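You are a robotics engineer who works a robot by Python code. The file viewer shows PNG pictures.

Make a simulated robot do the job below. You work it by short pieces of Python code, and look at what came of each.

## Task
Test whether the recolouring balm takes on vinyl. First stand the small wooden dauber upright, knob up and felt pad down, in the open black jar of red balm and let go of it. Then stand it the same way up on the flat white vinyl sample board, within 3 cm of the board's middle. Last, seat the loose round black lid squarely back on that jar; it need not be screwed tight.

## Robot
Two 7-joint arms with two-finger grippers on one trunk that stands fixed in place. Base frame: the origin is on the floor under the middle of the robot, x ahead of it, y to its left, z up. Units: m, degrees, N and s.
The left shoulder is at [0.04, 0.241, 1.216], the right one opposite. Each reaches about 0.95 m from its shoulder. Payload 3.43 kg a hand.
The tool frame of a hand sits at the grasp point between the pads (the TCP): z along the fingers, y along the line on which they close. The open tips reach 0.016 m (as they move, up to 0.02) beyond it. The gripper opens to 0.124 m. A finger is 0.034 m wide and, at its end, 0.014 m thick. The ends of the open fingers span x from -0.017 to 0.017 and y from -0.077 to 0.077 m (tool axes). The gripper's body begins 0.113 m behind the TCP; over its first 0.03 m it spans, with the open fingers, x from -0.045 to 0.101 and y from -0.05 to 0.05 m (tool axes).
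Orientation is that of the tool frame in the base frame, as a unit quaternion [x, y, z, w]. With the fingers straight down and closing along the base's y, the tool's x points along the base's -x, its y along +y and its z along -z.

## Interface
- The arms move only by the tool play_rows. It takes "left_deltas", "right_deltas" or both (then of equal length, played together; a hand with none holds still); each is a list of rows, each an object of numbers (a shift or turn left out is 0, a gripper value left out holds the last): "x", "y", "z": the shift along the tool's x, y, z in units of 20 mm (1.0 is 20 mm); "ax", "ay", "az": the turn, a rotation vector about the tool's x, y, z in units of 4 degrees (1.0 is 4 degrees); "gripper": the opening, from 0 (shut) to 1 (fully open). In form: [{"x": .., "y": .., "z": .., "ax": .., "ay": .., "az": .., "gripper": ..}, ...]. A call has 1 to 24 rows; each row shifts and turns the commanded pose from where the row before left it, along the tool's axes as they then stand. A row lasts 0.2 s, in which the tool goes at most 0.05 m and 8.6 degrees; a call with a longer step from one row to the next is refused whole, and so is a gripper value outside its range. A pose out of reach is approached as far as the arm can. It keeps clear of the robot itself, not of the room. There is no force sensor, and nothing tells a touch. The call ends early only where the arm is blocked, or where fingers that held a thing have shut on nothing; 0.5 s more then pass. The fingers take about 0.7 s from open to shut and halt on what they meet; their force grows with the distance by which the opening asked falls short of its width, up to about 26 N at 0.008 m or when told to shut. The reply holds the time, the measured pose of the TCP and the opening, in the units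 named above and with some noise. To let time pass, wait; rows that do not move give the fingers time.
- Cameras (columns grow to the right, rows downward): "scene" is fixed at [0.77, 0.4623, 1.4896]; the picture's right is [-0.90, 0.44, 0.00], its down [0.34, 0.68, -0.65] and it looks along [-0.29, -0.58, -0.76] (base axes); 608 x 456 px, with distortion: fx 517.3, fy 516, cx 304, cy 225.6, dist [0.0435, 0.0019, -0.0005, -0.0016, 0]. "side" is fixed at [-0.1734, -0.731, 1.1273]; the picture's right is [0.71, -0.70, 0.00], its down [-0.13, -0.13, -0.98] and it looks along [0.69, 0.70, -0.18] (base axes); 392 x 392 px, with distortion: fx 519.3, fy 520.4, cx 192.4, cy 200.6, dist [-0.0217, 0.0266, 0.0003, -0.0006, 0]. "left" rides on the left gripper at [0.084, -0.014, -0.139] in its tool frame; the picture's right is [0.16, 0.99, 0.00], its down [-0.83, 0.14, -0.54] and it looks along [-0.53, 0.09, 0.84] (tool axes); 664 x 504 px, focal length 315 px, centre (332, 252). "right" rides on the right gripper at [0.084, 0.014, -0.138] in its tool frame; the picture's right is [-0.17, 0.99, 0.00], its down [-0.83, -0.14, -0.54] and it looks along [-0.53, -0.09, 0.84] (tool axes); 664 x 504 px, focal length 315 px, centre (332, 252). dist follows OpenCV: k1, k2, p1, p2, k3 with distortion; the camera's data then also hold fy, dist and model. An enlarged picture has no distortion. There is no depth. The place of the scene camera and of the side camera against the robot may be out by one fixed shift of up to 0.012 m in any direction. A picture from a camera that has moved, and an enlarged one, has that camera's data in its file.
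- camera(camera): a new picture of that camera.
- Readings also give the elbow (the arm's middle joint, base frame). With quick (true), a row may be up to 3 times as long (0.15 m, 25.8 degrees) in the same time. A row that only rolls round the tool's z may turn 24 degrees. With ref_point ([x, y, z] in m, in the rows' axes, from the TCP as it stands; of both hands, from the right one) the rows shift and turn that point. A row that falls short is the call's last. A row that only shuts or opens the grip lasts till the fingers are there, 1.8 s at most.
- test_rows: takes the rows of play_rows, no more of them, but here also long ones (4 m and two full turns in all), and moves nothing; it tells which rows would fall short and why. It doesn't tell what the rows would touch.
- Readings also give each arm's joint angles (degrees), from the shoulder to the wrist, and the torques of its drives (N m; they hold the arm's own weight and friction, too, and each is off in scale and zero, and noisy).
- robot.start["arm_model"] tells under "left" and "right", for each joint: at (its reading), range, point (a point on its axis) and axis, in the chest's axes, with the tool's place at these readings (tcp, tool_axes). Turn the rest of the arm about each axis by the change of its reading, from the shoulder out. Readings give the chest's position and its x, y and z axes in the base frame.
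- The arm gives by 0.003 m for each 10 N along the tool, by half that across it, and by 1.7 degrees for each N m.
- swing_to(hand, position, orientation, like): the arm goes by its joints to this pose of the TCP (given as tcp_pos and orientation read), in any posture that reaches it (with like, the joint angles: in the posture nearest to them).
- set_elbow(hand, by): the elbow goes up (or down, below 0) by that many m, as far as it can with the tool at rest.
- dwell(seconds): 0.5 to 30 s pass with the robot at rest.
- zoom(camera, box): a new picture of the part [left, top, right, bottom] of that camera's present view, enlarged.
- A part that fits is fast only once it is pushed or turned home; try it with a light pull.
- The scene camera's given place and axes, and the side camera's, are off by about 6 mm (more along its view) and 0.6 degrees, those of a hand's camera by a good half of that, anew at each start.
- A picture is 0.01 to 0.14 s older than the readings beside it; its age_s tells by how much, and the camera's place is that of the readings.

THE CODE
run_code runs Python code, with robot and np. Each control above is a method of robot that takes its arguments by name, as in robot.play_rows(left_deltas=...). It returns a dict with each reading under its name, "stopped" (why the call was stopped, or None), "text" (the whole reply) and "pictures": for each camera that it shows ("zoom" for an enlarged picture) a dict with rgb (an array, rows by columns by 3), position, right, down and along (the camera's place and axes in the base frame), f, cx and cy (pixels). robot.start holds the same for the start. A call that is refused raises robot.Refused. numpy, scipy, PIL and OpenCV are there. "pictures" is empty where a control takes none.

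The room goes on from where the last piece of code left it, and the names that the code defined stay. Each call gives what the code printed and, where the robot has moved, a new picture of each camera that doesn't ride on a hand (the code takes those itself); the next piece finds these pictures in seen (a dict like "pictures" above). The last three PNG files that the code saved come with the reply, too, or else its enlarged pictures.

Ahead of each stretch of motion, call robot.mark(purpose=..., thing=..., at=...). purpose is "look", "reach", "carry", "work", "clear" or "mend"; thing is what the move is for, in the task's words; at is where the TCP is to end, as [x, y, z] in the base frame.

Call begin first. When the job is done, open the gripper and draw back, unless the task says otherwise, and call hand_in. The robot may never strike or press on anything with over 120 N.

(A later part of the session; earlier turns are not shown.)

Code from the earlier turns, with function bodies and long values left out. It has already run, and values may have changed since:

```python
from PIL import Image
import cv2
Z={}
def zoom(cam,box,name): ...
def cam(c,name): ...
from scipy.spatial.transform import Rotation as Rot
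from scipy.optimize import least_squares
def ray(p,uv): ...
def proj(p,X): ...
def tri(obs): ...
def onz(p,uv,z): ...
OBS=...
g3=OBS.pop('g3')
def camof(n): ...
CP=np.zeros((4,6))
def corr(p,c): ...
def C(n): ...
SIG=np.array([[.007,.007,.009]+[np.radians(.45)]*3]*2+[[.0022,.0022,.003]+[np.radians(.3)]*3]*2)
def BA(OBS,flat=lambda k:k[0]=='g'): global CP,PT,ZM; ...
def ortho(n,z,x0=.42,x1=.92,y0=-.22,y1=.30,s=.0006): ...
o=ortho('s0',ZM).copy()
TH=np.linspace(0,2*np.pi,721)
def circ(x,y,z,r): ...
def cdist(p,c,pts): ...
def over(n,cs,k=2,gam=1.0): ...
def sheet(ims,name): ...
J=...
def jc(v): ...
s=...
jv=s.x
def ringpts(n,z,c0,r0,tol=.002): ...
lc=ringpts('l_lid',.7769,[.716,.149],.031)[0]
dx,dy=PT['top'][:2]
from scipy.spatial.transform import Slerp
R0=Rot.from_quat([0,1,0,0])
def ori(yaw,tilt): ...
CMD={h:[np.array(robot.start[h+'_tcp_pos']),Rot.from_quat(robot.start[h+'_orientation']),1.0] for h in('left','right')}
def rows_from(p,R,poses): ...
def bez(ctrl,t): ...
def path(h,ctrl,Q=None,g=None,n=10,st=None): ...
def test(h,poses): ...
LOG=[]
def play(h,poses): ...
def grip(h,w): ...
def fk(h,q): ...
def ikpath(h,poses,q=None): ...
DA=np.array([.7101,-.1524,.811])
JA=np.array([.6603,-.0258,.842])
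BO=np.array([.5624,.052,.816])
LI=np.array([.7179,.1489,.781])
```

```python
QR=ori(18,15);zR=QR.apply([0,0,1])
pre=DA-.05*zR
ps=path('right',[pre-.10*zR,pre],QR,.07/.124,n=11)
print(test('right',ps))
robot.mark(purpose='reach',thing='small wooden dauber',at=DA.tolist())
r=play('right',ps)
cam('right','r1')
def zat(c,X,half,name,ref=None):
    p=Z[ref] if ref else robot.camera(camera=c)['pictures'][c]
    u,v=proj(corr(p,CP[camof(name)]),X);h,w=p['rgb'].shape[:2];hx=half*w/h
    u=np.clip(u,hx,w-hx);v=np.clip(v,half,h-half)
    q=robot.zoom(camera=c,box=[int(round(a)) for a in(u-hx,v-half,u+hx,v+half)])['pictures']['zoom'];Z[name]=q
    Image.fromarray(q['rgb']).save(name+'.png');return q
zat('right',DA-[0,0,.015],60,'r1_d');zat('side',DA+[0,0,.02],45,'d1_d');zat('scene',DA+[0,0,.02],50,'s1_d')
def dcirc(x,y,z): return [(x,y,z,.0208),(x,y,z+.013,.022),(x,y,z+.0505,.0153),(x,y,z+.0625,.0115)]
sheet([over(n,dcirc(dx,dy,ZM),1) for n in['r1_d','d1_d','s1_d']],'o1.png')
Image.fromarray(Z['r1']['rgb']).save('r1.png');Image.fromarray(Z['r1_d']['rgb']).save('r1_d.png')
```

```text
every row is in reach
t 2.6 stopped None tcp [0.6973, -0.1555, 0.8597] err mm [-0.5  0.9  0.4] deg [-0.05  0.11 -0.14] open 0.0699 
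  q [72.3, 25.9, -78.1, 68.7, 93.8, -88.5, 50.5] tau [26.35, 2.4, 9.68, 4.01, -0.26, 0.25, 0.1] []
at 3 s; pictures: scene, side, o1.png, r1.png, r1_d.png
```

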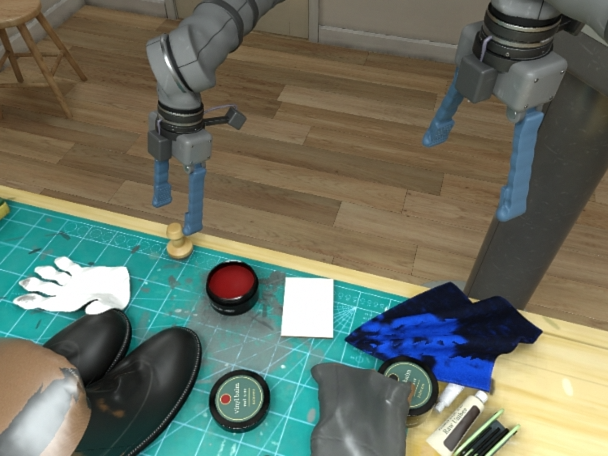

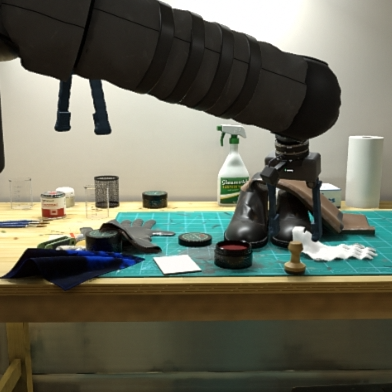

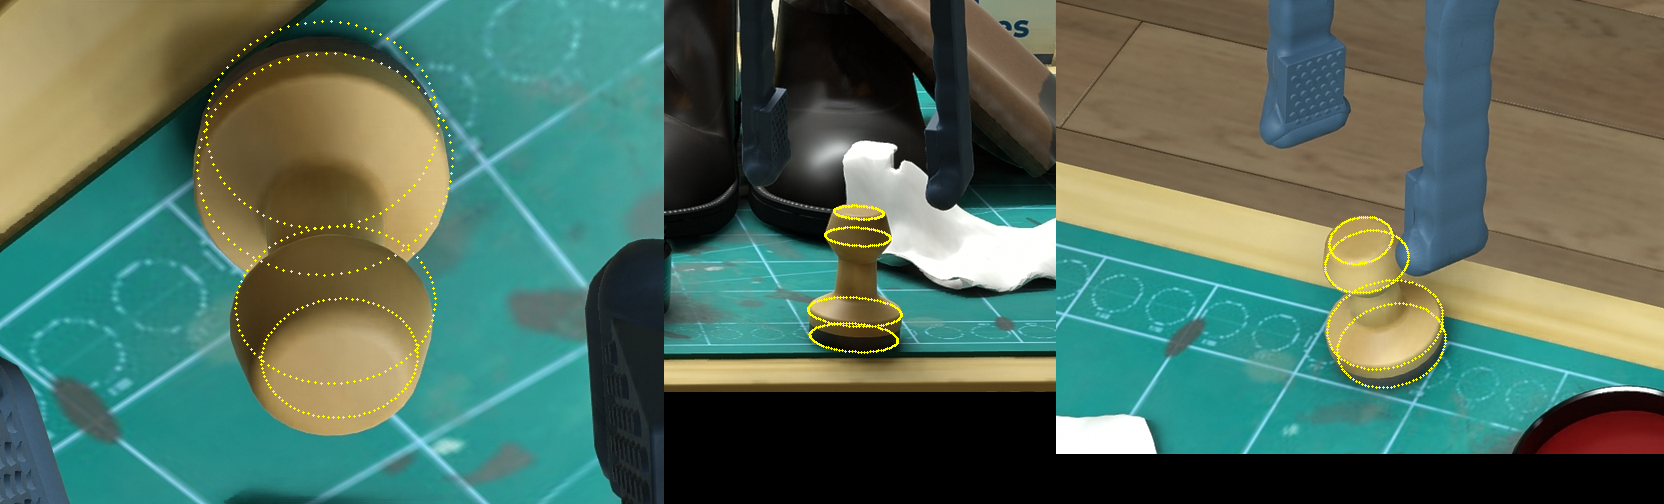

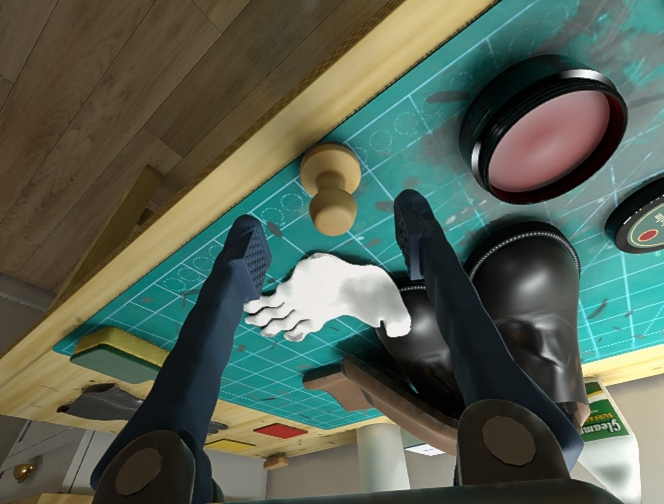

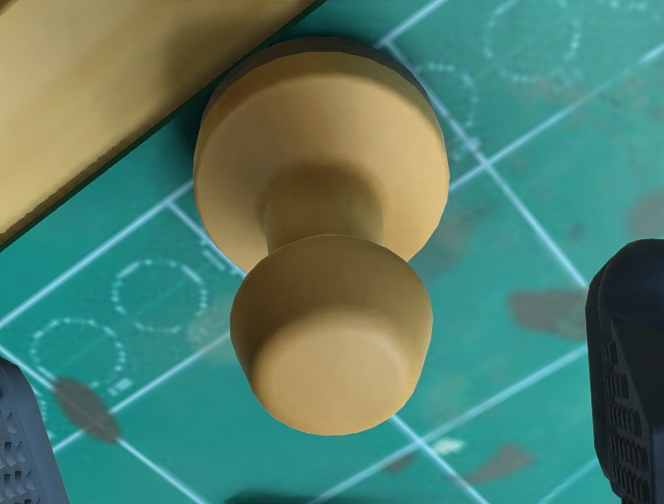

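```python
OBS['top'].append(('r1_d',(337,372)))
OBS['g1'].append(('r1_d',(384,42)));OBS['g2'].append(('r1_d',(486,162)))
OBS['g3']=[('s_daub',(23,211)),('r_daub',(31,441)),('l_daub',(153,319))]
OBS['g6']=[('r1_d',(171,203)),('r_daub',(173,280))]
zat('right',PT['dot'],42,'r1_l')
def reddot(n,X=None):
    im=Z[n]['rgb'].astype(float);m=((im[...,0]>1.5*im[...,1])&(im[...,0]>1.5*im[...,2])&(im[...,0]>70)).astype(np.uint8)
    k,l,st,ce=cv2.connectedComponentsWithStats(m);u=proj(C(n),PT['dot'] if X is None else X)
    i=min([i for i in range(1,k) if st[i,4]>60],key=lambda i:np.linalg.norm(ce[i]-u));return tuple(ce[i]+.5)
OBS['dot']=[(n,reddot(n)) for n in['s2','l_lid','d_board','r_lid','r1_l']];print(OBS['dot'])
BA(OBS)
```

```text
[('s2', (np.float64(244.40139616055848), np.float64(244.52705061082025))), ('l_lid', (np.float64(298.3689581095596), np.float64(340.68045112781954))), ('d_board', (np.float64(319.5), np.float64(60.0))), ('r_lid', (np.float64(448.082431847685), np.float64(360.737992211164))), ('r1_l', (np.float64(568.5395711003318), np.float64(266.62484043911155)))]
cost 14.628051702450687 zm 0.7639788986966713 [0.0021 0.0014 0.002  0.0021]
[[-2.43 -2.85 13.79  0.46 -0.03  0.09]
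 [ 0.51  6.61  5.58 -0.65  0.39  0.13]
 [ 0.39  1.37 -2.   -0.28  0.26 -0.16]
 [ 3.3   0.91 -0.12  0.03 -0.22  0.14]]
A [ 0.5715 -0.0134  0.7687] [('s1', [0.1, 0.3]), ('r_board', [-0.5, 0.1]), ('d_board', [-0.5, -0.4])]
B [0.5017 0.025  0.7686] [('s1', [0.1, 0.3]), ('r_board', [0.1, -0.4]), ('l_board', [-0.5, 0.5]), ('d_board', [-0.0, -0.2])]
C [0.5548 0.1206 0.7687] [('s1', [-0.9, -0.3]), ('r_board', [0.2, -0.5]), ('l_board', [0.5, 0.1]), ('d_board', [0.9, 1.1])]
D [0.6245 0.0824 0.7687] [('s1', [-0.4, 0.1]), ('r_board', [-0.6, -0.1]), ('l_board', [0.3, -0.1]), ('d_board', [-0.5, -0.6])]
top [ 0.7099 -0.1499  0.827 ] [('s_daub', [0.2, 0.4]), ('r_daub', [1.1, -2.1]), ('l_daub', [-0.9, -0.6]), ('d_daub', [0.7, 1.5]), ('r1_d', [-0.2, 2.6])]
dot [0.7361 0.143  0.7805] [('s2', [-0.3, 0.1]), ('l_lid', [-0.2, 0.7]), ('d_board', [0.1, -0.0]), ('r_lid', [0.2, 1.3]), ('r1_l', [0.2, -4.3])]
g1 [ 0.6903 -0.1417  0.7639] [('s_daub', [0.5, -0.5]), ('r_daub', [0.9, 0.1]), ('l_daub', [-0.2, 0.2]), ('r1_d', [-0.3, 0.2])]
g2 [ 0.711  -0.1189  0.7639] [('s_daub', [-0.5, -0.5]), ('r_daub', [-0.2, -0.4]), ('r1_d', [0.6, 0.3])]
g4 [0.5985 0.1256 0.764 ] [('r_board', [0.2, 0.9]), ('l_board', [0.0, -1.1])]
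e1 [0.7103 0.167  0.7804] [('s2', [1.1, 0.1]), ('l_lid', [-0.0, 0.3]), ('r_lid', [-0.2, 0.2])]
e2 [0.7009 0.1424 0.7806] [('s2', [-0.1, 0.1]), ('l_lid', [-0.2, -0.4]), ('r_lid', [0.2, 0.3])]
g5 [0.7055 0.0928 0.764 ] [('l_lid', [0.4, -0.3]), ('r_lid', [-0.4, 0.2])]
g3 [ 0.7627 -0.209   0.7641] [('s_daub', [0.1, 0.6]), ('r_daub', [-0.7, -0.0]), ('l_daub', [0.2, -0.1])]
g6 [ 0.7264 -0.1752  0.764 ] [('r1_d', [0.1, 0.2]), ('r_daub', [-0.1, -0.2])]
at 3 s; pictures: r1_l.png
```

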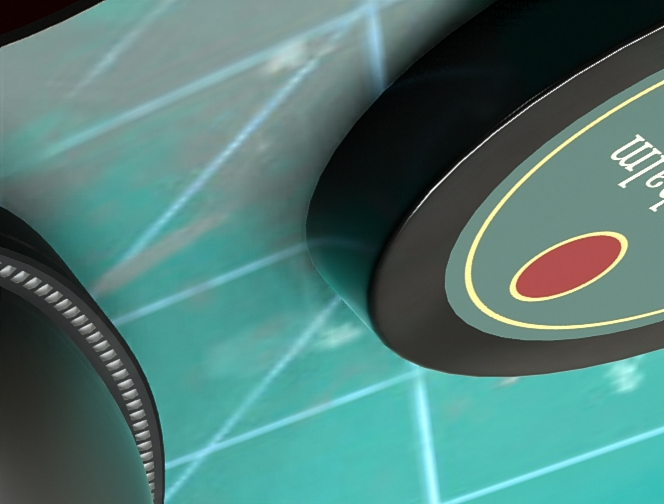

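```python
p,R,_=CMD['right']
zat('right',p+R.apply([0,-.037,0]),42,'r1_fm');zat('right',p+R.apply([0,.037,0]),42,'r1_fp')
zat('scene',p,38,'s1_f');zat('side',p,33,'d1_f')
sheet([Z['r1_fm']['rgb'],(255*(Z['r1_fp']['rgb']/255.)**.6).astype(np.uint8)],'o1.png')
sheet([over('s1_f',[],2)],'o2.png');sheet([over('d1_f',[],2,.6)],'o3.png')
```

```text
at 3 s; pictures: o1.png, o2.png, o3.png
```

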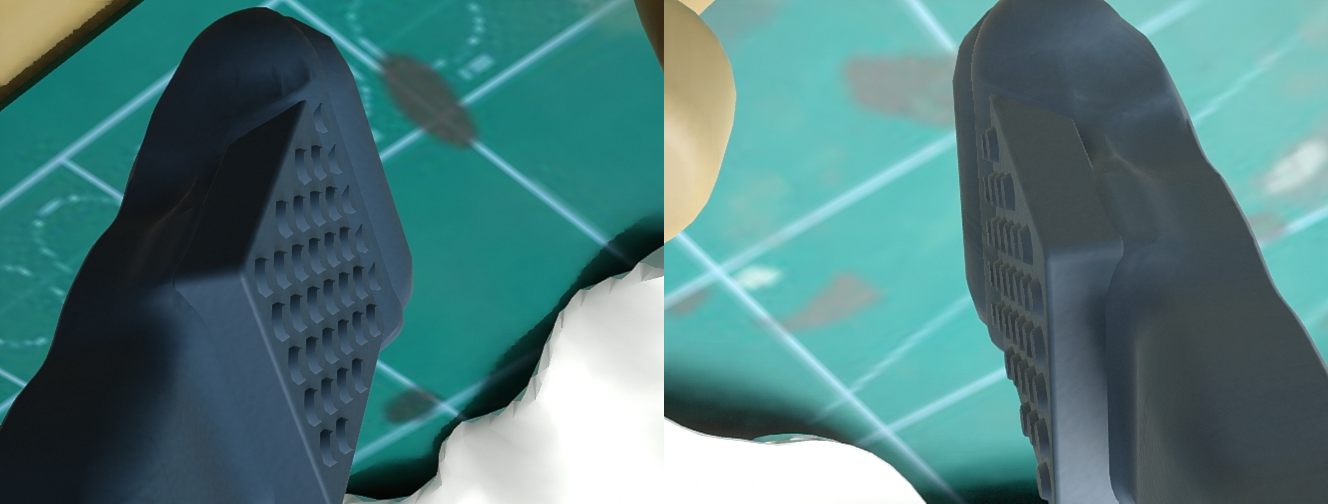

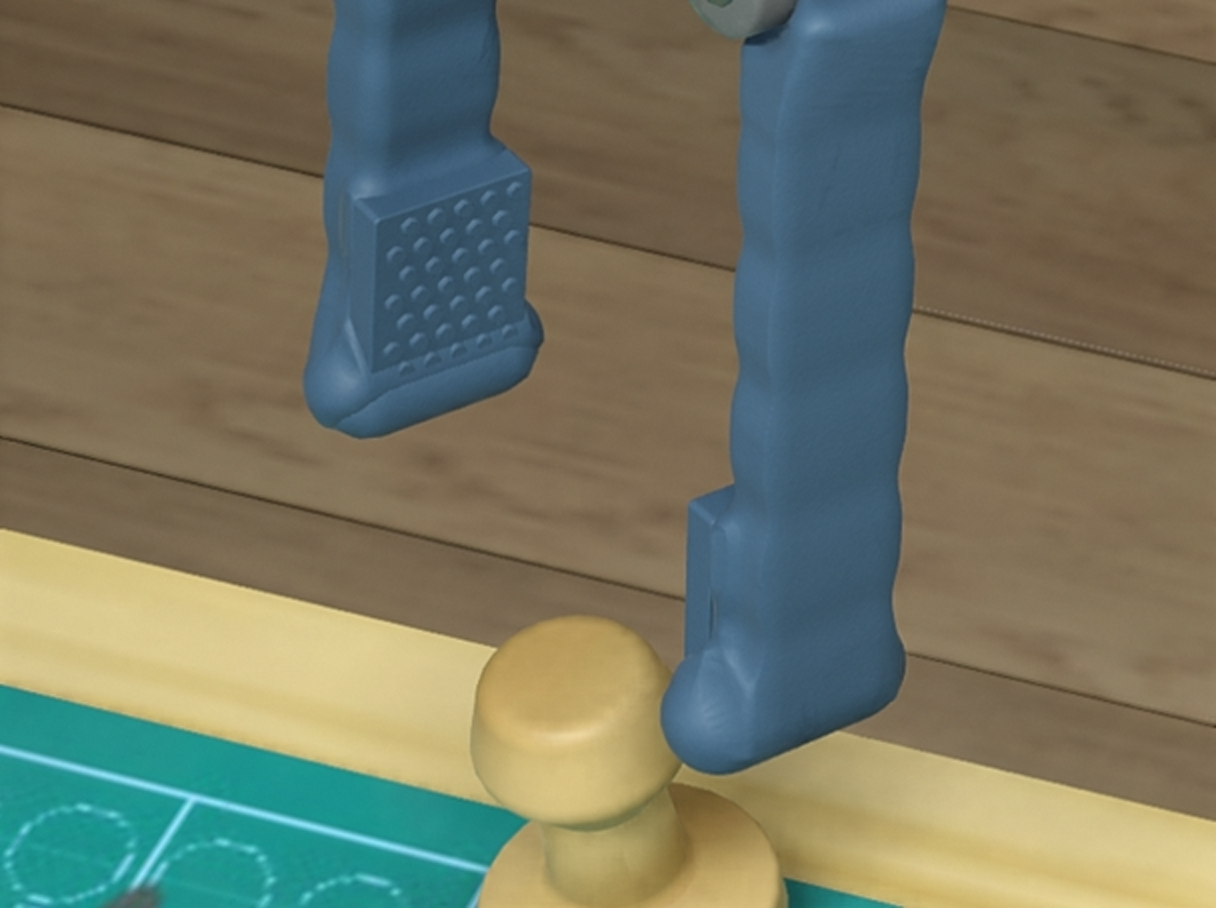

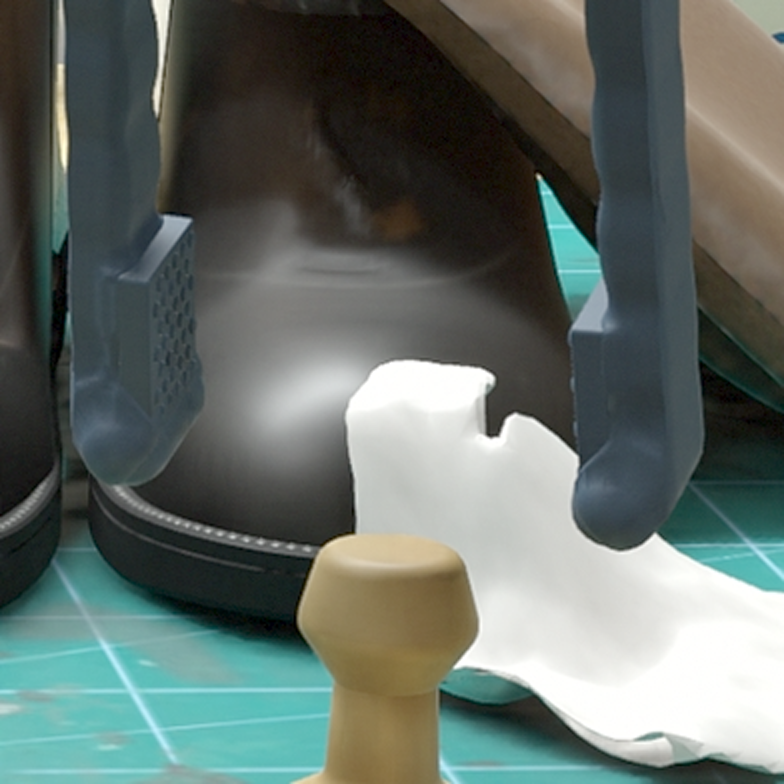

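```python
import re
def poseof(n):
    if n[0] in 'sd': return None
    m=re.match(r'([lr])(\d*)',n);return m.group(1)+(m.group(2) or '0')
PN={}
def C(n):
    return corr(Z[n],CP[camof(n)]+PN.get(poseof(n),0))
# tool pose per stop: mean of command and reading
def toolpose(h,r):
    Rm=Rot.from_quat(r[h+'_orientation']);return ((CMD[h][0]+np.array(r[h+'_tcp_pos']))/2,Slerp([0,1],Rot.concatenate([Rm,CMD[h][1]]))(.5))
FG=[dict(pose=toolpose('right',LOG[-1]),obs=[(1,-1,'r1_fm',(245,272)),(1,-1,'s1_f',(264.5,84.5)),(1,-1,'d1_f',(285,167)),(-1,-1,'s1_f',(188,110)),(1,1,'r1_fp',(383,250)),(1,1,'d1_f',(75,141)),(-1,1,'s1_f',(344,251.5)),(-1,1,'d1_f',(96.5,108.5))])]
def BA2(verbose=True):
    global CP,PT,ZM,PN
    keys=list(OBS);X0=np.array([PT[k] if k in PT else tri(OBS[k])[0] for k in keys])
    pk=sorted({poseof(n) for k in keys for n,_ in OBS[k]}-{None});nk=len(keys);nf=len(FG)
    def un(v): return v[:24].reshape(4,6),v[24],v[25:25+3*nk].reshape(-1,3),v[25+3*nk:25+3*nk+6*nf].reshape(-1,6),dict(zip(pk,v[25+3*nk+6*nf:].reshape(-1,6)))
    def res(v):
        cp,zm,X,F,pn=un(v);r=list((cp/SIG).ravel());cc={}
        def c(n):
            if n not in cc: cc[n]=corr(Z[n],cp[camof(n)]+pn.get(poseof(n),0))
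            return cc[n]
        for a in pn.values(): r+=list(a/np.r_[[.0005]*3,[np.radians(.12)]*3])
        for k,x in zip(keys,X):
            for n,uv in OBS[k]: r+=list((proj(c(n),x)-uv)/(1.0 if k!='top' else 3))
            if k[0]=='g': r.append((x[2]-zm)/.0002)
        for f,a in zip(FG,F):
            r+=list(a[3:]/.0005)
            for sx,sy,n,uv in f['obs']: r+=list((proj(c(n),f['pose'][0]+a[3:]+f['pose'][1].apply(a[:3]*[sx,sy,1]))-uv)/(1.0 if n[0] in 'sd' else 2.5))
        zs=[X[keys.index(k)][2] for k in 'ABCD'];r+=list((zs-np.mean(zs))/.0002)
        return np.array(r)
    s=least_squares(res,np.r_[CP.ravel(),ZM,X0.ravel(),np.tile([.011,.035,-.012,0,0,0],nf),np.zeros(6*len(pk))],x_scale=.001)
    CP,ZM,X,F,PN=un(s.x);PT=dict(zip(keys,X));cov=np.linalg.inv(s.jac.T@s.jac)
    print('cost',s.cost,'zm',ZM,np.sqrt(np.diag(cov))[24:28]);print(np.c_[CP[:,:3]*1000,np.degrees(CP[:,3:])].round(2));print('F',F)
    for k in pk: print(k,(PN[k][:3]*1000).round(2),np.degrees(PN[k][3:]).round(2))
    for k in keys: print(k,PT[k].round(4),[(n,(proj(C(n),PT[k])-uv).round(1).tolist()) for n,uv in OBS[k]] if verbose else '')
BA2()
def fitjar():
    s=least_squares(lambda v:np.concatenate([cdist(C(n),jc(v)[k],p) for k in J for n,p in J[k]]),jv,x_scale=.001);print('jar',s.x,abs(s.fun).max());return s.x
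jv=fitjar()
```

```text
cost 18.68247909760374 zm 0.7620545359758907 [0.0023 0.0008 0.0008 0.0023]
[[-1.75 -2.26 13.43  0.45 -0.08  0.03]
 [ 1.6   5.62  2.84 -0.77  0.33  0.02]
 [ 0.44  0.83 -1.49 -0.18  0.22 -0.2 ]
 [ 2.65  0.82  0.73  0.12 -0.2   0.  ]]
F [[ 0.0124  0.0363 -0.0208 -0.0001 -0.0001 -0.    ]]
l0 [ 0.02  0.04 -0.04] [-0.03  0.04 -0.03]
r0 [-0.04  0.11 -0.11] [-0.05 -0.02  0.08]
r1 [ 0.18 -0.07  0.13] [ 0.07 -0.01 -0.08]
A [ 0.5715 -0.0138  0.7669] [('s1', [0.0, 0.3]), ('r_board', [-0.5, 0.2]), ('d_board', [-0.6, -0.1])]
B [0.5015 0.0247 0.7668] [('s1', [0.1, 0.3]), ('r_board', [0.0, -0.3]), ('l_board', [-0.4, 0.4]), ('d_board', [-0.1, -0.1])]
C [0.5546 0.1205 0.7669] [('s1', [-1.0, -0.3]), ('r_board', [0.3, -0.7]), ('l_board', [0.5, 0.1]), ('d_board', [0.9, 0.6])]
D [0.6245 0.0823 0.7668] [('s1', [-0.5, 0.1]), ('r_board', [-0.5, -0.2]), ('l_board', [0.2, -0.1]), ('d_board', [-0.5, -0.8])]
top [ 0.7103 -0.1503  0.8254] [('s_daub', [0.1, 0.1]), ('r_daub', [1.9, -1.7]), ('l_daub', [-1.3, -0.1]), ('d_daub', [0.2, 2.8]), ('r1_d', [-0.5, 2.0])]
dot [0.7361 0.1431 0.7785] [('s2', [-0.0, 0.0]), ('l_lid', [-0.1, 0.1]), ('d_board', [-0.0, -0.0]), ('r_lid', [0.2, 0.3]), ('r1_l', [-0.1, -0.3])]
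g1 [ 0.6907 -0.1423  0.7619] [('s_daub', [0.4, -0.5]), ('r_daub', [0.8, 0.3]), ('l_daub', [-0.1, 0.2]), ('r1_d', [-0.4, -0.1])]
g2 [ 0.7114 -0.1194  0.762 ] [('s_daub', [-0.4, -0.4]), ('r_daub', [-0.2, -0.4]), ('r1_d', [0.4, 0.3])]
g4 [0.5984 0.1256 0.7621] [('r_board', [0.2, 0.9]), ('l_board', [0.1, -1.0])]
e1 [0.7104 0.1671 0.7785] [('s2', [0.9, 0.2]), ('l_lid', [-0.1, 0.5]), ('r_lid', [-0.3, -0.0])]
e2 [0.701  0.1425 0.7786] [('s2', [-0.3, 0.2]), ('l_lid', [-0.2, -0.3]), ('r_lid', [0.2, 0.1])]
g5 [0.7056 0.0928 0.7621] [('l_lid', [0.3, -0.1]), ('r_lid', [-0.3, -0.0])]
g3 [ 0.7633 -0.2096  0.7622] [('s_daub', [0.2, 0.5]), ('r_daub', [-0.6, 0.1]), ('l_daub', [0.2, -0.1])]
g6 [ 0.727  -0.1758  0.7621] [('r1_d', [0.0, -0.2]), ('r_daub', [0.0, 0.2])]
jar [ 0.6608 -0.0241  0.8047  0.0388  0.0361  0.7928  0.0361  0.0414] 2.584854482539736
at 3 s; pictures: none, as the robot has not moved
```

```python
dx,dy=PT['top'][:2]
G=np.array([dx,dy,ZM+.0505])+.003*zR
robot.mark(purpose='reach',thing='small wooden dauber',at=G.tolist())
r=play('right',path('right',[G],QR,.05/.124,n=5)+[(G,QR,.022/.124)])
cam('right','r2');zat('right',G,55,'r2_d');zat('side',G-[0,0,.015],33,'d2_d');zat('scene',G-[0,0,.015],38,'s2_d')
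sheet([over(n,dcirc(dx,dy,ZM),1) for n in['r2_d','d2_d','s2_d']],'o1.png')
```

```text
t 4.7 stopped None tcp [0.7105, -0.1508, 0.8094] err mm [-0.6 -0.8 -0.3] deg [-0.16 -0.04 -0.03] open 0.0229 
  q [68.7, 21.5, -78.0, 60.1, 89.0, -82.3, 44.6] tau [27.72, 1.44, 9.34, 3.8, -0.14, 0.31, 0.14] []
at 5 s; pictures: scene, side, d2_d.png, s2_d.png, o1.png
```

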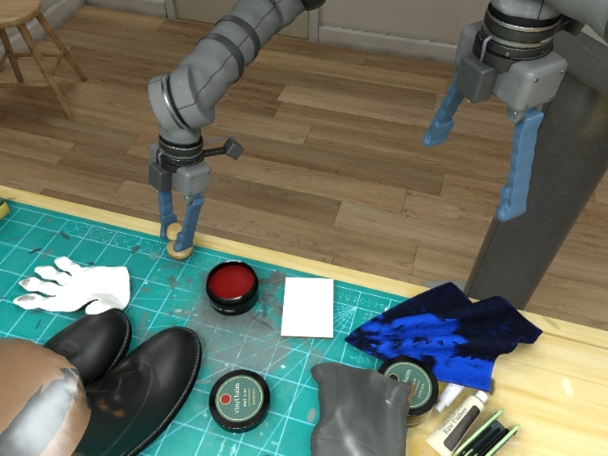

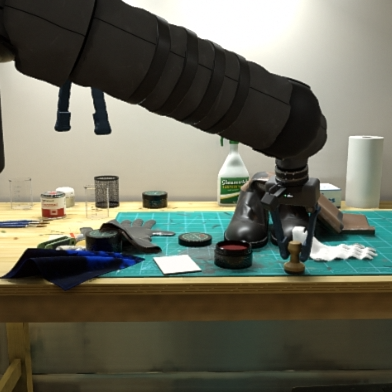

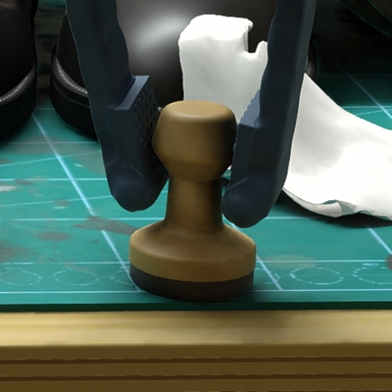

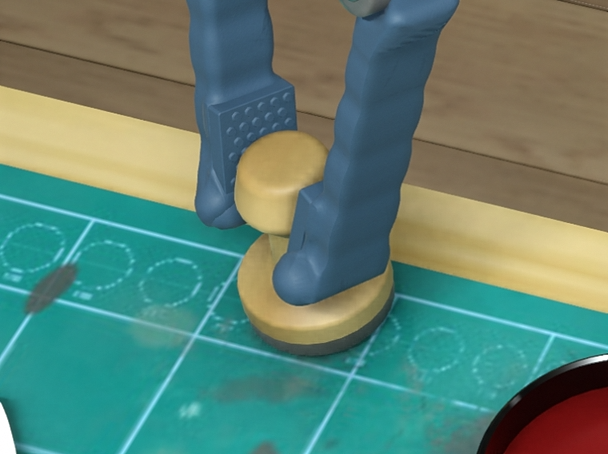

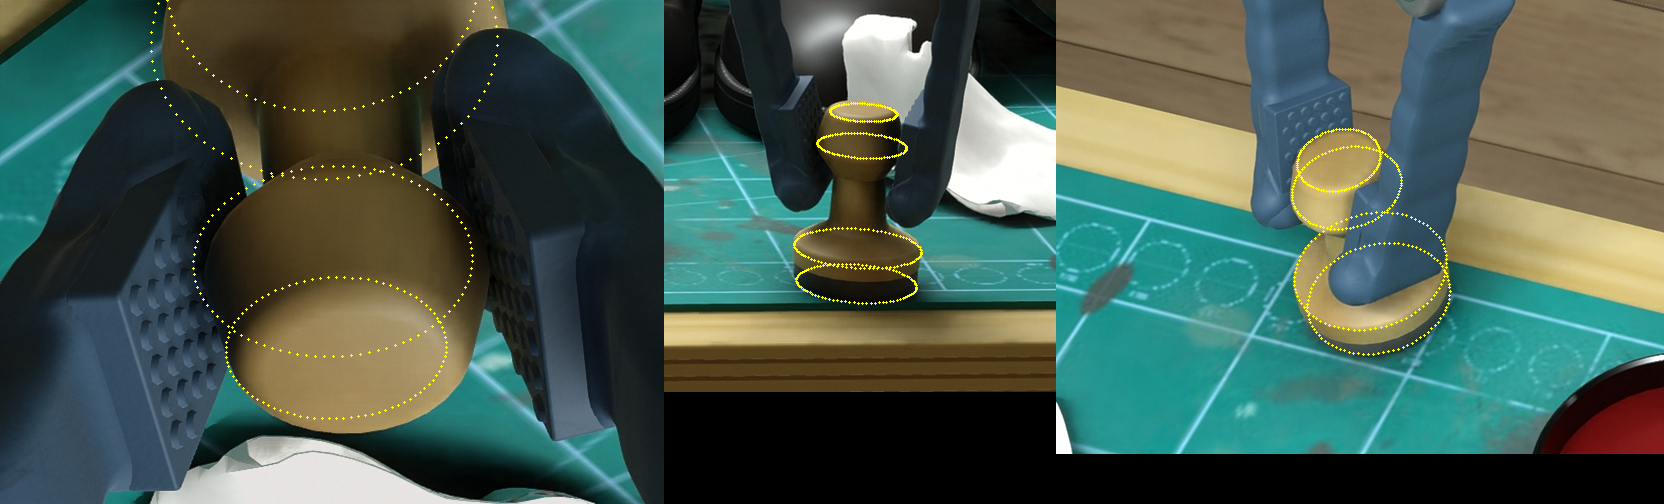

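```python
off=G-np.array([dx,dy,ZM])
TJ=np.array([jv[0],jv[1],jv[5]])+off
ab=TJ+[0,0,.014]
ps=[(G,QR,.016/.124)]+path('right',[G+[0,0,.10],ab+[0,0,.05],ab],QR,None,n=11)
for P,_,_ in ps: b=P-off;print(round(np.linalg.norm(b[:2]-jv[:2]),3),round(b[2]-jv[2],3),end=' | ')
robot.mark(purpose='carry',thing='small wooden dauber, into the open black jar of red balm',at=TJ.tolist())
r=play('right',ps)
b=CMD['right'][0]-off
cam('right','r3');zat('right',b+[0,0,.01],110,'r3_d');zat('side',b+[0,0,.015],36,'d3_d');zat('scene',b+[0,0,.015],45,'s3_d')
sheet([over(n,dcirc(*b)+[jc(jv)['in']],1) for n in['r3_d','d3_d','s3_d']],'o1.png')
```

```text
0.136 -0.043 | 0.135 -0.038 | 0.134 -0.025 | 0.129 -0.007 | 0.116 0.012 | 0.095 0.028 | 0.069 0.036 | 0.043 0.036 | 0.02 0.03 | 0.006 0.018 | 0.0 0.007 | 0.0 0.002 | t 8.0 stopped None tcp [0.6605, -0.0232, 0.8539] err mm [-1.   0.7 -0.5] deg [-0.14 -0.15 -0.03] open 0.0213 
  q [72.1, 13.9, -80.8, 70.5, 89.8, -91.6, 65.9] tau [26.92, -0.05, 9.46, 3.26, -0.47, 0.19, 0.13] []
at 8 s; pictures: scene, side, d3_d.png, s3_d.png, o1.png
```

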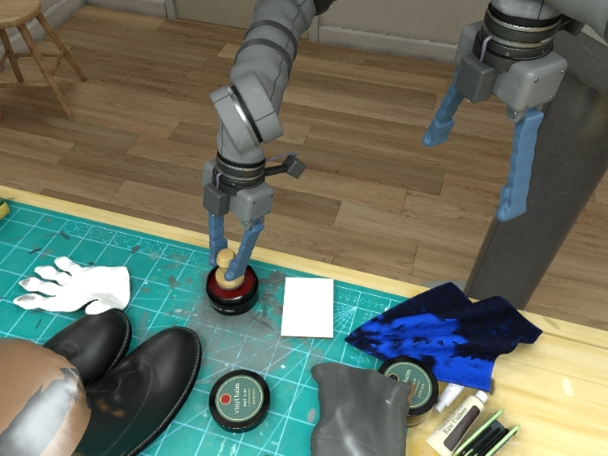

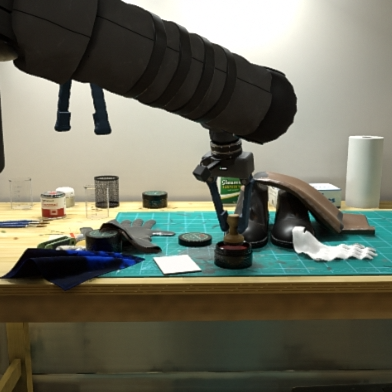

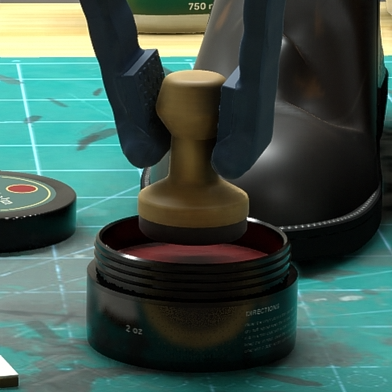

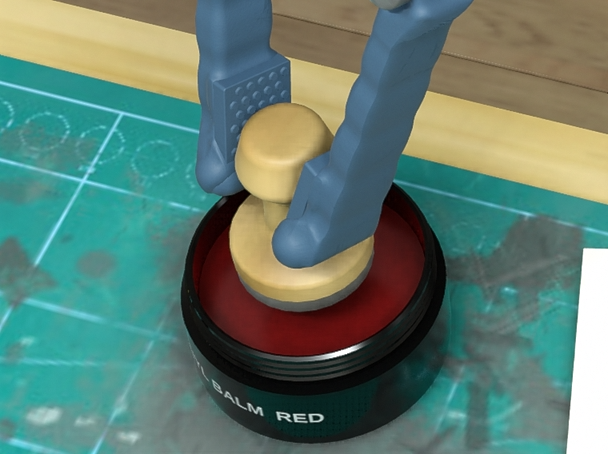

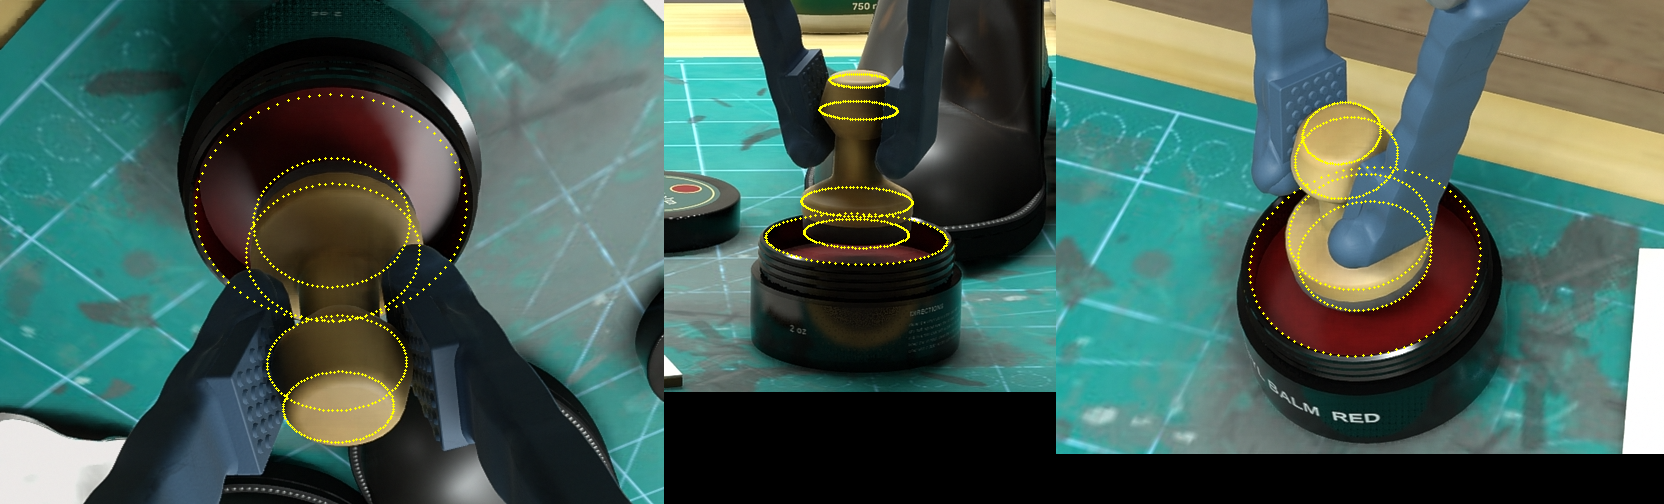

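```python
T=TJ-[0,0,.001]
r=play('right',path('right',[T],QR,None,n=4))
robot.mark(purpose='clear',thing='small wooden dauber, let go in the jar',at=T.tolist())
r=grip('right',.07)
r=robot.dwell(seconds=1.5)
b=TJ-off
cam('right','r4');zat('right',b+[0,0,.02],110,'r4_d');zat('side',b+[0,0,.02],36,'d4_d');zat('scene',b+[0,0,.02],45,'s4_d')
sheet([over(n,dcirc(*b)+[jc(jv)['in']],1) for n in['r4_d','d4_d','s4_d']],'o1.png')
```

```text
t 9.1 stopped None tcp [0.6605, -0.0232, 0.8421] err mm [-1.   0.7  2.7] deg [-0.14 -0.15 -0.03] open 0.0213 
  q [71.0, 13.6, -81.0, 69.6, 88.4, -90.3, 65.1] tau [23.14, -0.65, 7.9, 2.81, -0.19, 0.3, -0.04] []
t 10.2 stopped None tcp [0.6601, -0.0238, 0.8392] err mm [-1.4  0.1 -0.2] deg [-0.16 -0.04 -0.03] open 0.0701 
  q [71.6, 13.6, -82.4, 69.4, 88.9, -89.1, 64.9] tau [26.62, 0.46, 9.68, 3.23, -0.26, 0.17, 0.09] []
at 12 s; pictures: scene, side, d4_d.png, s4_d.png, o1.png
```

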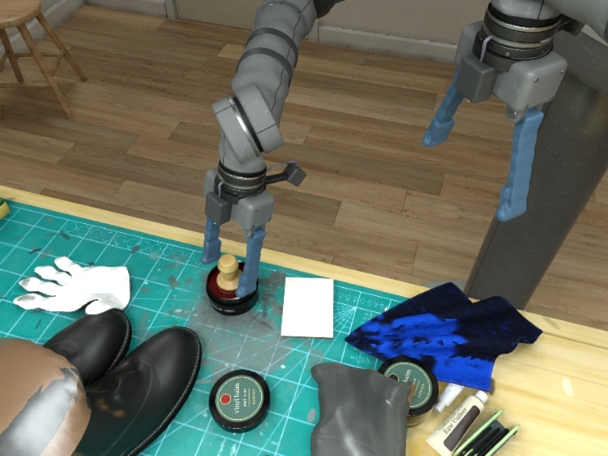

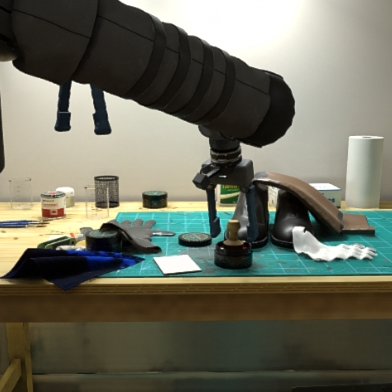

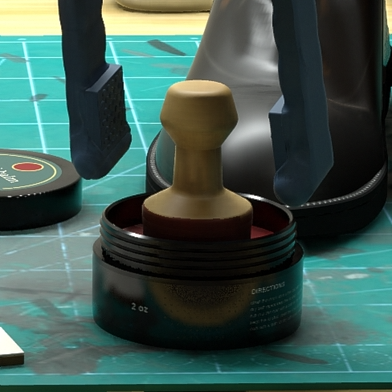

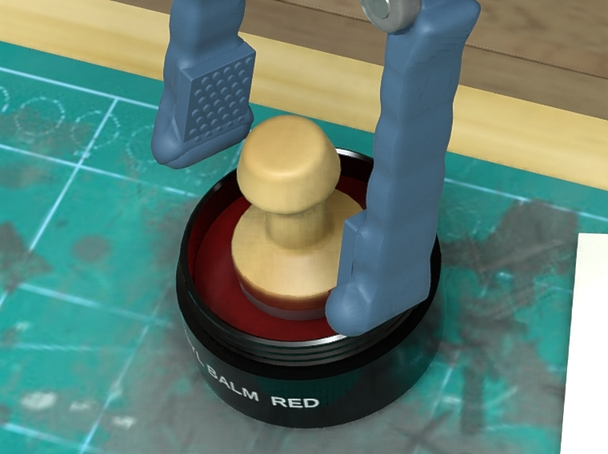

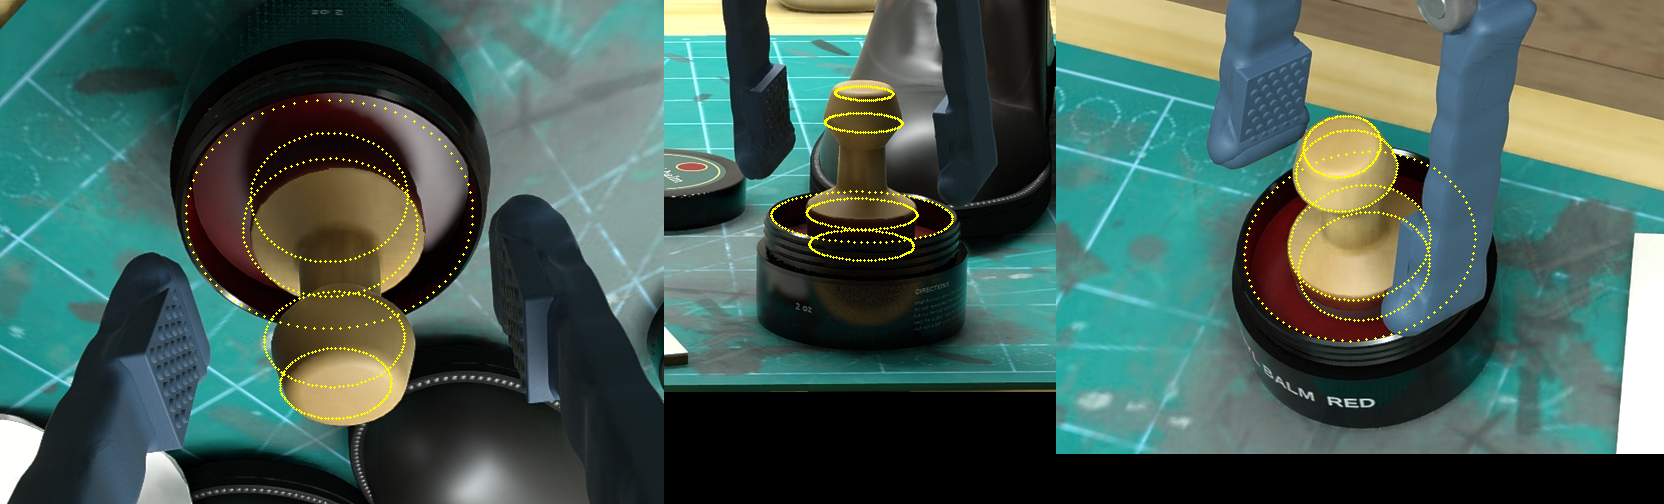

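```python
def tric(obs):
    A=np.zeros((3,3));b=np.zeros(3);R=[]
    for n,uv in obs:
        o,d=ray(C(n),uv);M=np.eye(3)-np.outer(d,d);A+=M;b+=M@o;R.append((o,M))
    X=np.linalg.solve(A,b);print(X,[round(float(1000*np.linalg.norm(M@(X-o))),1) for o,M in R]);return X
t0=tric([('s_daub',(262,132)),('d_daub',(193,77))])
t1=tric([('d4_d',(198,87)),('s4_d',(286,139))])
G2=G+(t1-t0);print(G2,CMD['right'][0])
assert np.linalg.norm(G2-CMD['right'][0])<.006
robot.mark(purpose='reach',thing='small wooden dauber',at=G2.tolist())
r=play('right',[(G2,QR,.045/.124),(G2,QR,.016/.124)])
assert .018<r['right_opening']<.026
BC=np.mean([PT[k] for k in 'ABCD'],0);TB=BC+off;ab=TB+[0,0,.010]
ps=path('right',[G2+[0,0,.055],ab+[0,0,.095],ab],QR,None,n=11)
for P,_,_ in ps: b=P-off;print(round(np.linalg.norm(b[:2]-jv[:2]),3),round(b[2]-jv[2],3),end=' | ')
tt=test('right',ps);print(tt);assert 'every row' in tt
robot.mark(purpose='carry',thing='small wooden dauber, onto the white vinyl sample board',at=TB.tolist())
r=play('right',ps)
b=CMD['right'][0]-off
cam('right','r5');zat('right',b+[0,0,.01],110,'r5_d');zat('side',b+[0,0,.025],36,'d5_d');zat('scene',b+[0,0,.025],45,'s5_d')
sheet([over(n,dcirc(*b),1) for n in['r5_d','d5_d','s5_d']],'o1.png')
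```

```text
[ 0.7105 -0.1499  0.826 ] [0.1, 0.1]
[ 0.66   -0.0241  0.8582] [0.5, 0.5]
[ 0.6606 -0.0242  0.8418] [ 0.6615 -0.0239  0.8394]
t 13.2 stopped None tcp [0.6605, -0.0247, 0.8415] err mm [-0.1 -0.5 -0.3] deg [-0.16 -0.04 -0.03] open 0.0212 
  q [71.7, 13.9, -82.4, 69.8, 89.1, -89.4, 65.1] tau [26.86, -0.71, 9.9, 3.08, -0.31, 0.18, 0.03] []
0.001 -0.006 | 0.004 0.005 | 0.015 0.019 | 0.034 0.031 | 0.058 0.037 | 0.083 0.035 | 0.105 0.023 | 0.118 0.006 | 0.123 -0.012 | 0.125 -0.023 | 0.125 -0.028 | every row is in reach
t 15.8 stopped None tcp [0.563, 0.0524, 0.8248] err mm [-0.8 -1.3  0.3] deg [0.14 0.25 0.  ] open 0.0232 
  q [70.0, 10.6, -87.9, 84.4, 86.1, -93.6, 86.0] tau [23.41, -1.66, 10.55, 3.72, -0.53, 0.19, 0.03] []
at 16 s; pictures: scene, side, d5_d.png, s5_d.png, o1.png
```

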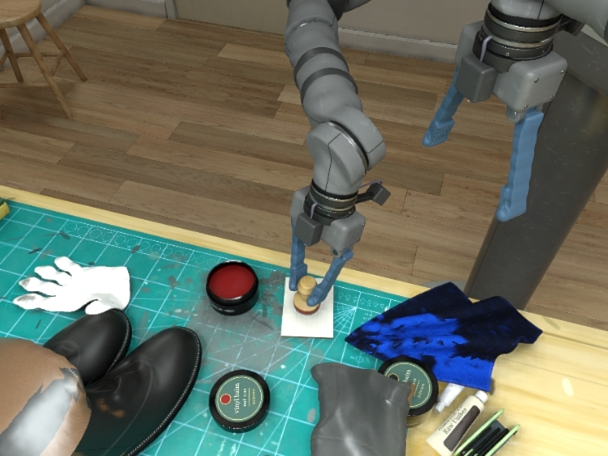

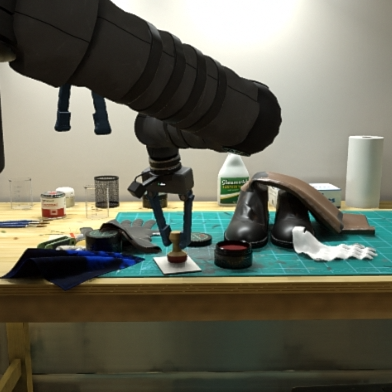

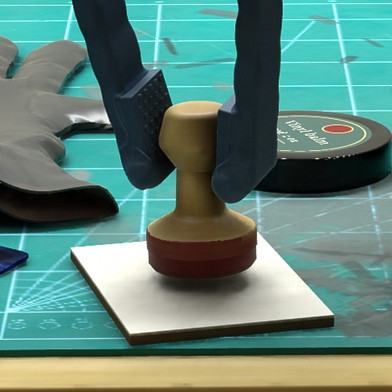

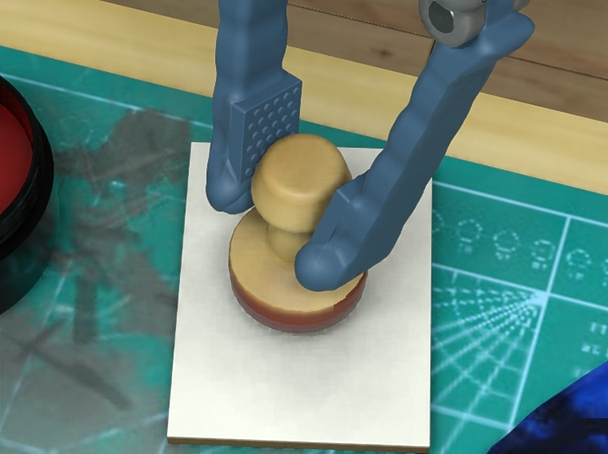

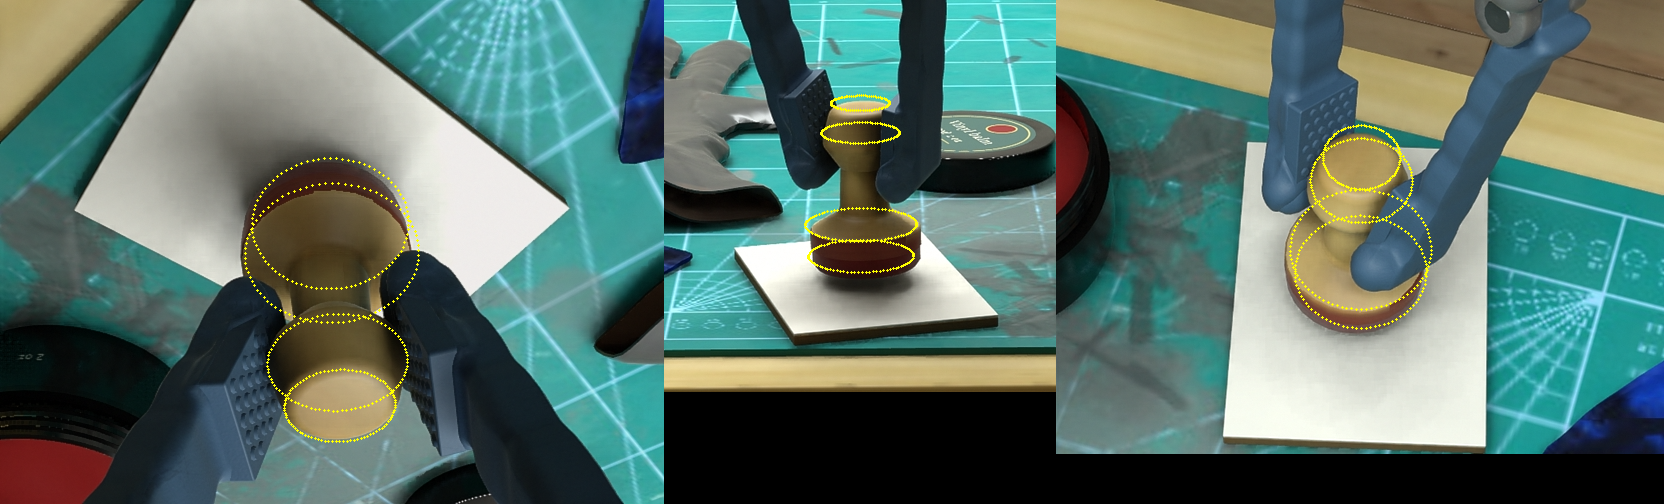

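```python
T=TB+[0,0,.0005]
r=play('right',path('right',[T],QR,None,n=3))
park=np.array([.57,-.22,.96])
robot.mark(purpose='clear',thing='small wooden dauber, standing on the sample board',at=park.tolist())
ps=[(T,QR,.07/.124)]+path('right',[T-.11*zR,T-.16*zR,park],QR,None,n=13)
for P,_,_ in ps[:7]: print((P-T).round(3),end=' ')
tt=test('right',ps);print(tt);assert 'every row' in tt
r=play('right',ps)
cam('right','r6');zat('right',BC+[0,0,.02],60,'r6_d');zat('side',BC+[0,0,.025],36,'d6_d');zat('scene',BC+[0,0,.02],45,'s6_d')
sheet([over(n,dcirc(*BC),1) for n in['r6_d','d6_d','s6_d']],'o1.png')
JC=np.array([jv[0],jv[1],.79])
zat('right',JC,45,'r6_j');zat('side',JC,33,'d6_j');zat('scene',JC,38,'s6_j')
sheet([over(n,list(jc(jv).values()),1,.6) for n in['r6_j','d6_j','s6_j']],'o2.png')
sheet([over(n,dcirc(*BC),1) for n in['r6_d','d6_d','s6_d']],'o1.png');sheet([Z['r6']['rgb']],'o3.png')
```

```text
t 16.6 stopped None tcp [0.5626, 0.0528, 0.8186] err mm [-1.2 -0.9  3.6] deg [ 0.29  0.15 -0.08] open 0.0232 
  q [69.5, 10.5, -87.9, 84.0, 85.3, -92.9, 85.5] tau [18.94, -1.21, 7.74, 3.12, -0.07, 0.53, -0.03] []
[0. 0. 0.] [-0.002 -0.     0.006] [-0.006 -0.002  0.023] [-0.012 -0.005  0.048] [-0.019 -0.014  0.08 ] [-0.024 -0.035  0.111] [-0.023 -0.072  0.13 ] every row is in reach
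t 20.7 stopped None tcp [0.5702, -0.22, 0.9608] err mm [0.2 0.  0.8] deg [-0.04 -0.02 -0.01] open 0.0704 
  q [79.3, 49.1, -78.9, 106.4, 105.4, -99.7, 69.2] tau [21.36, 1.72, 10.58, 1.49, -0.15, -0.01, 0.18] []
at 21 s; pictures: scene, side, o2.png, o1.png, o3.png
```

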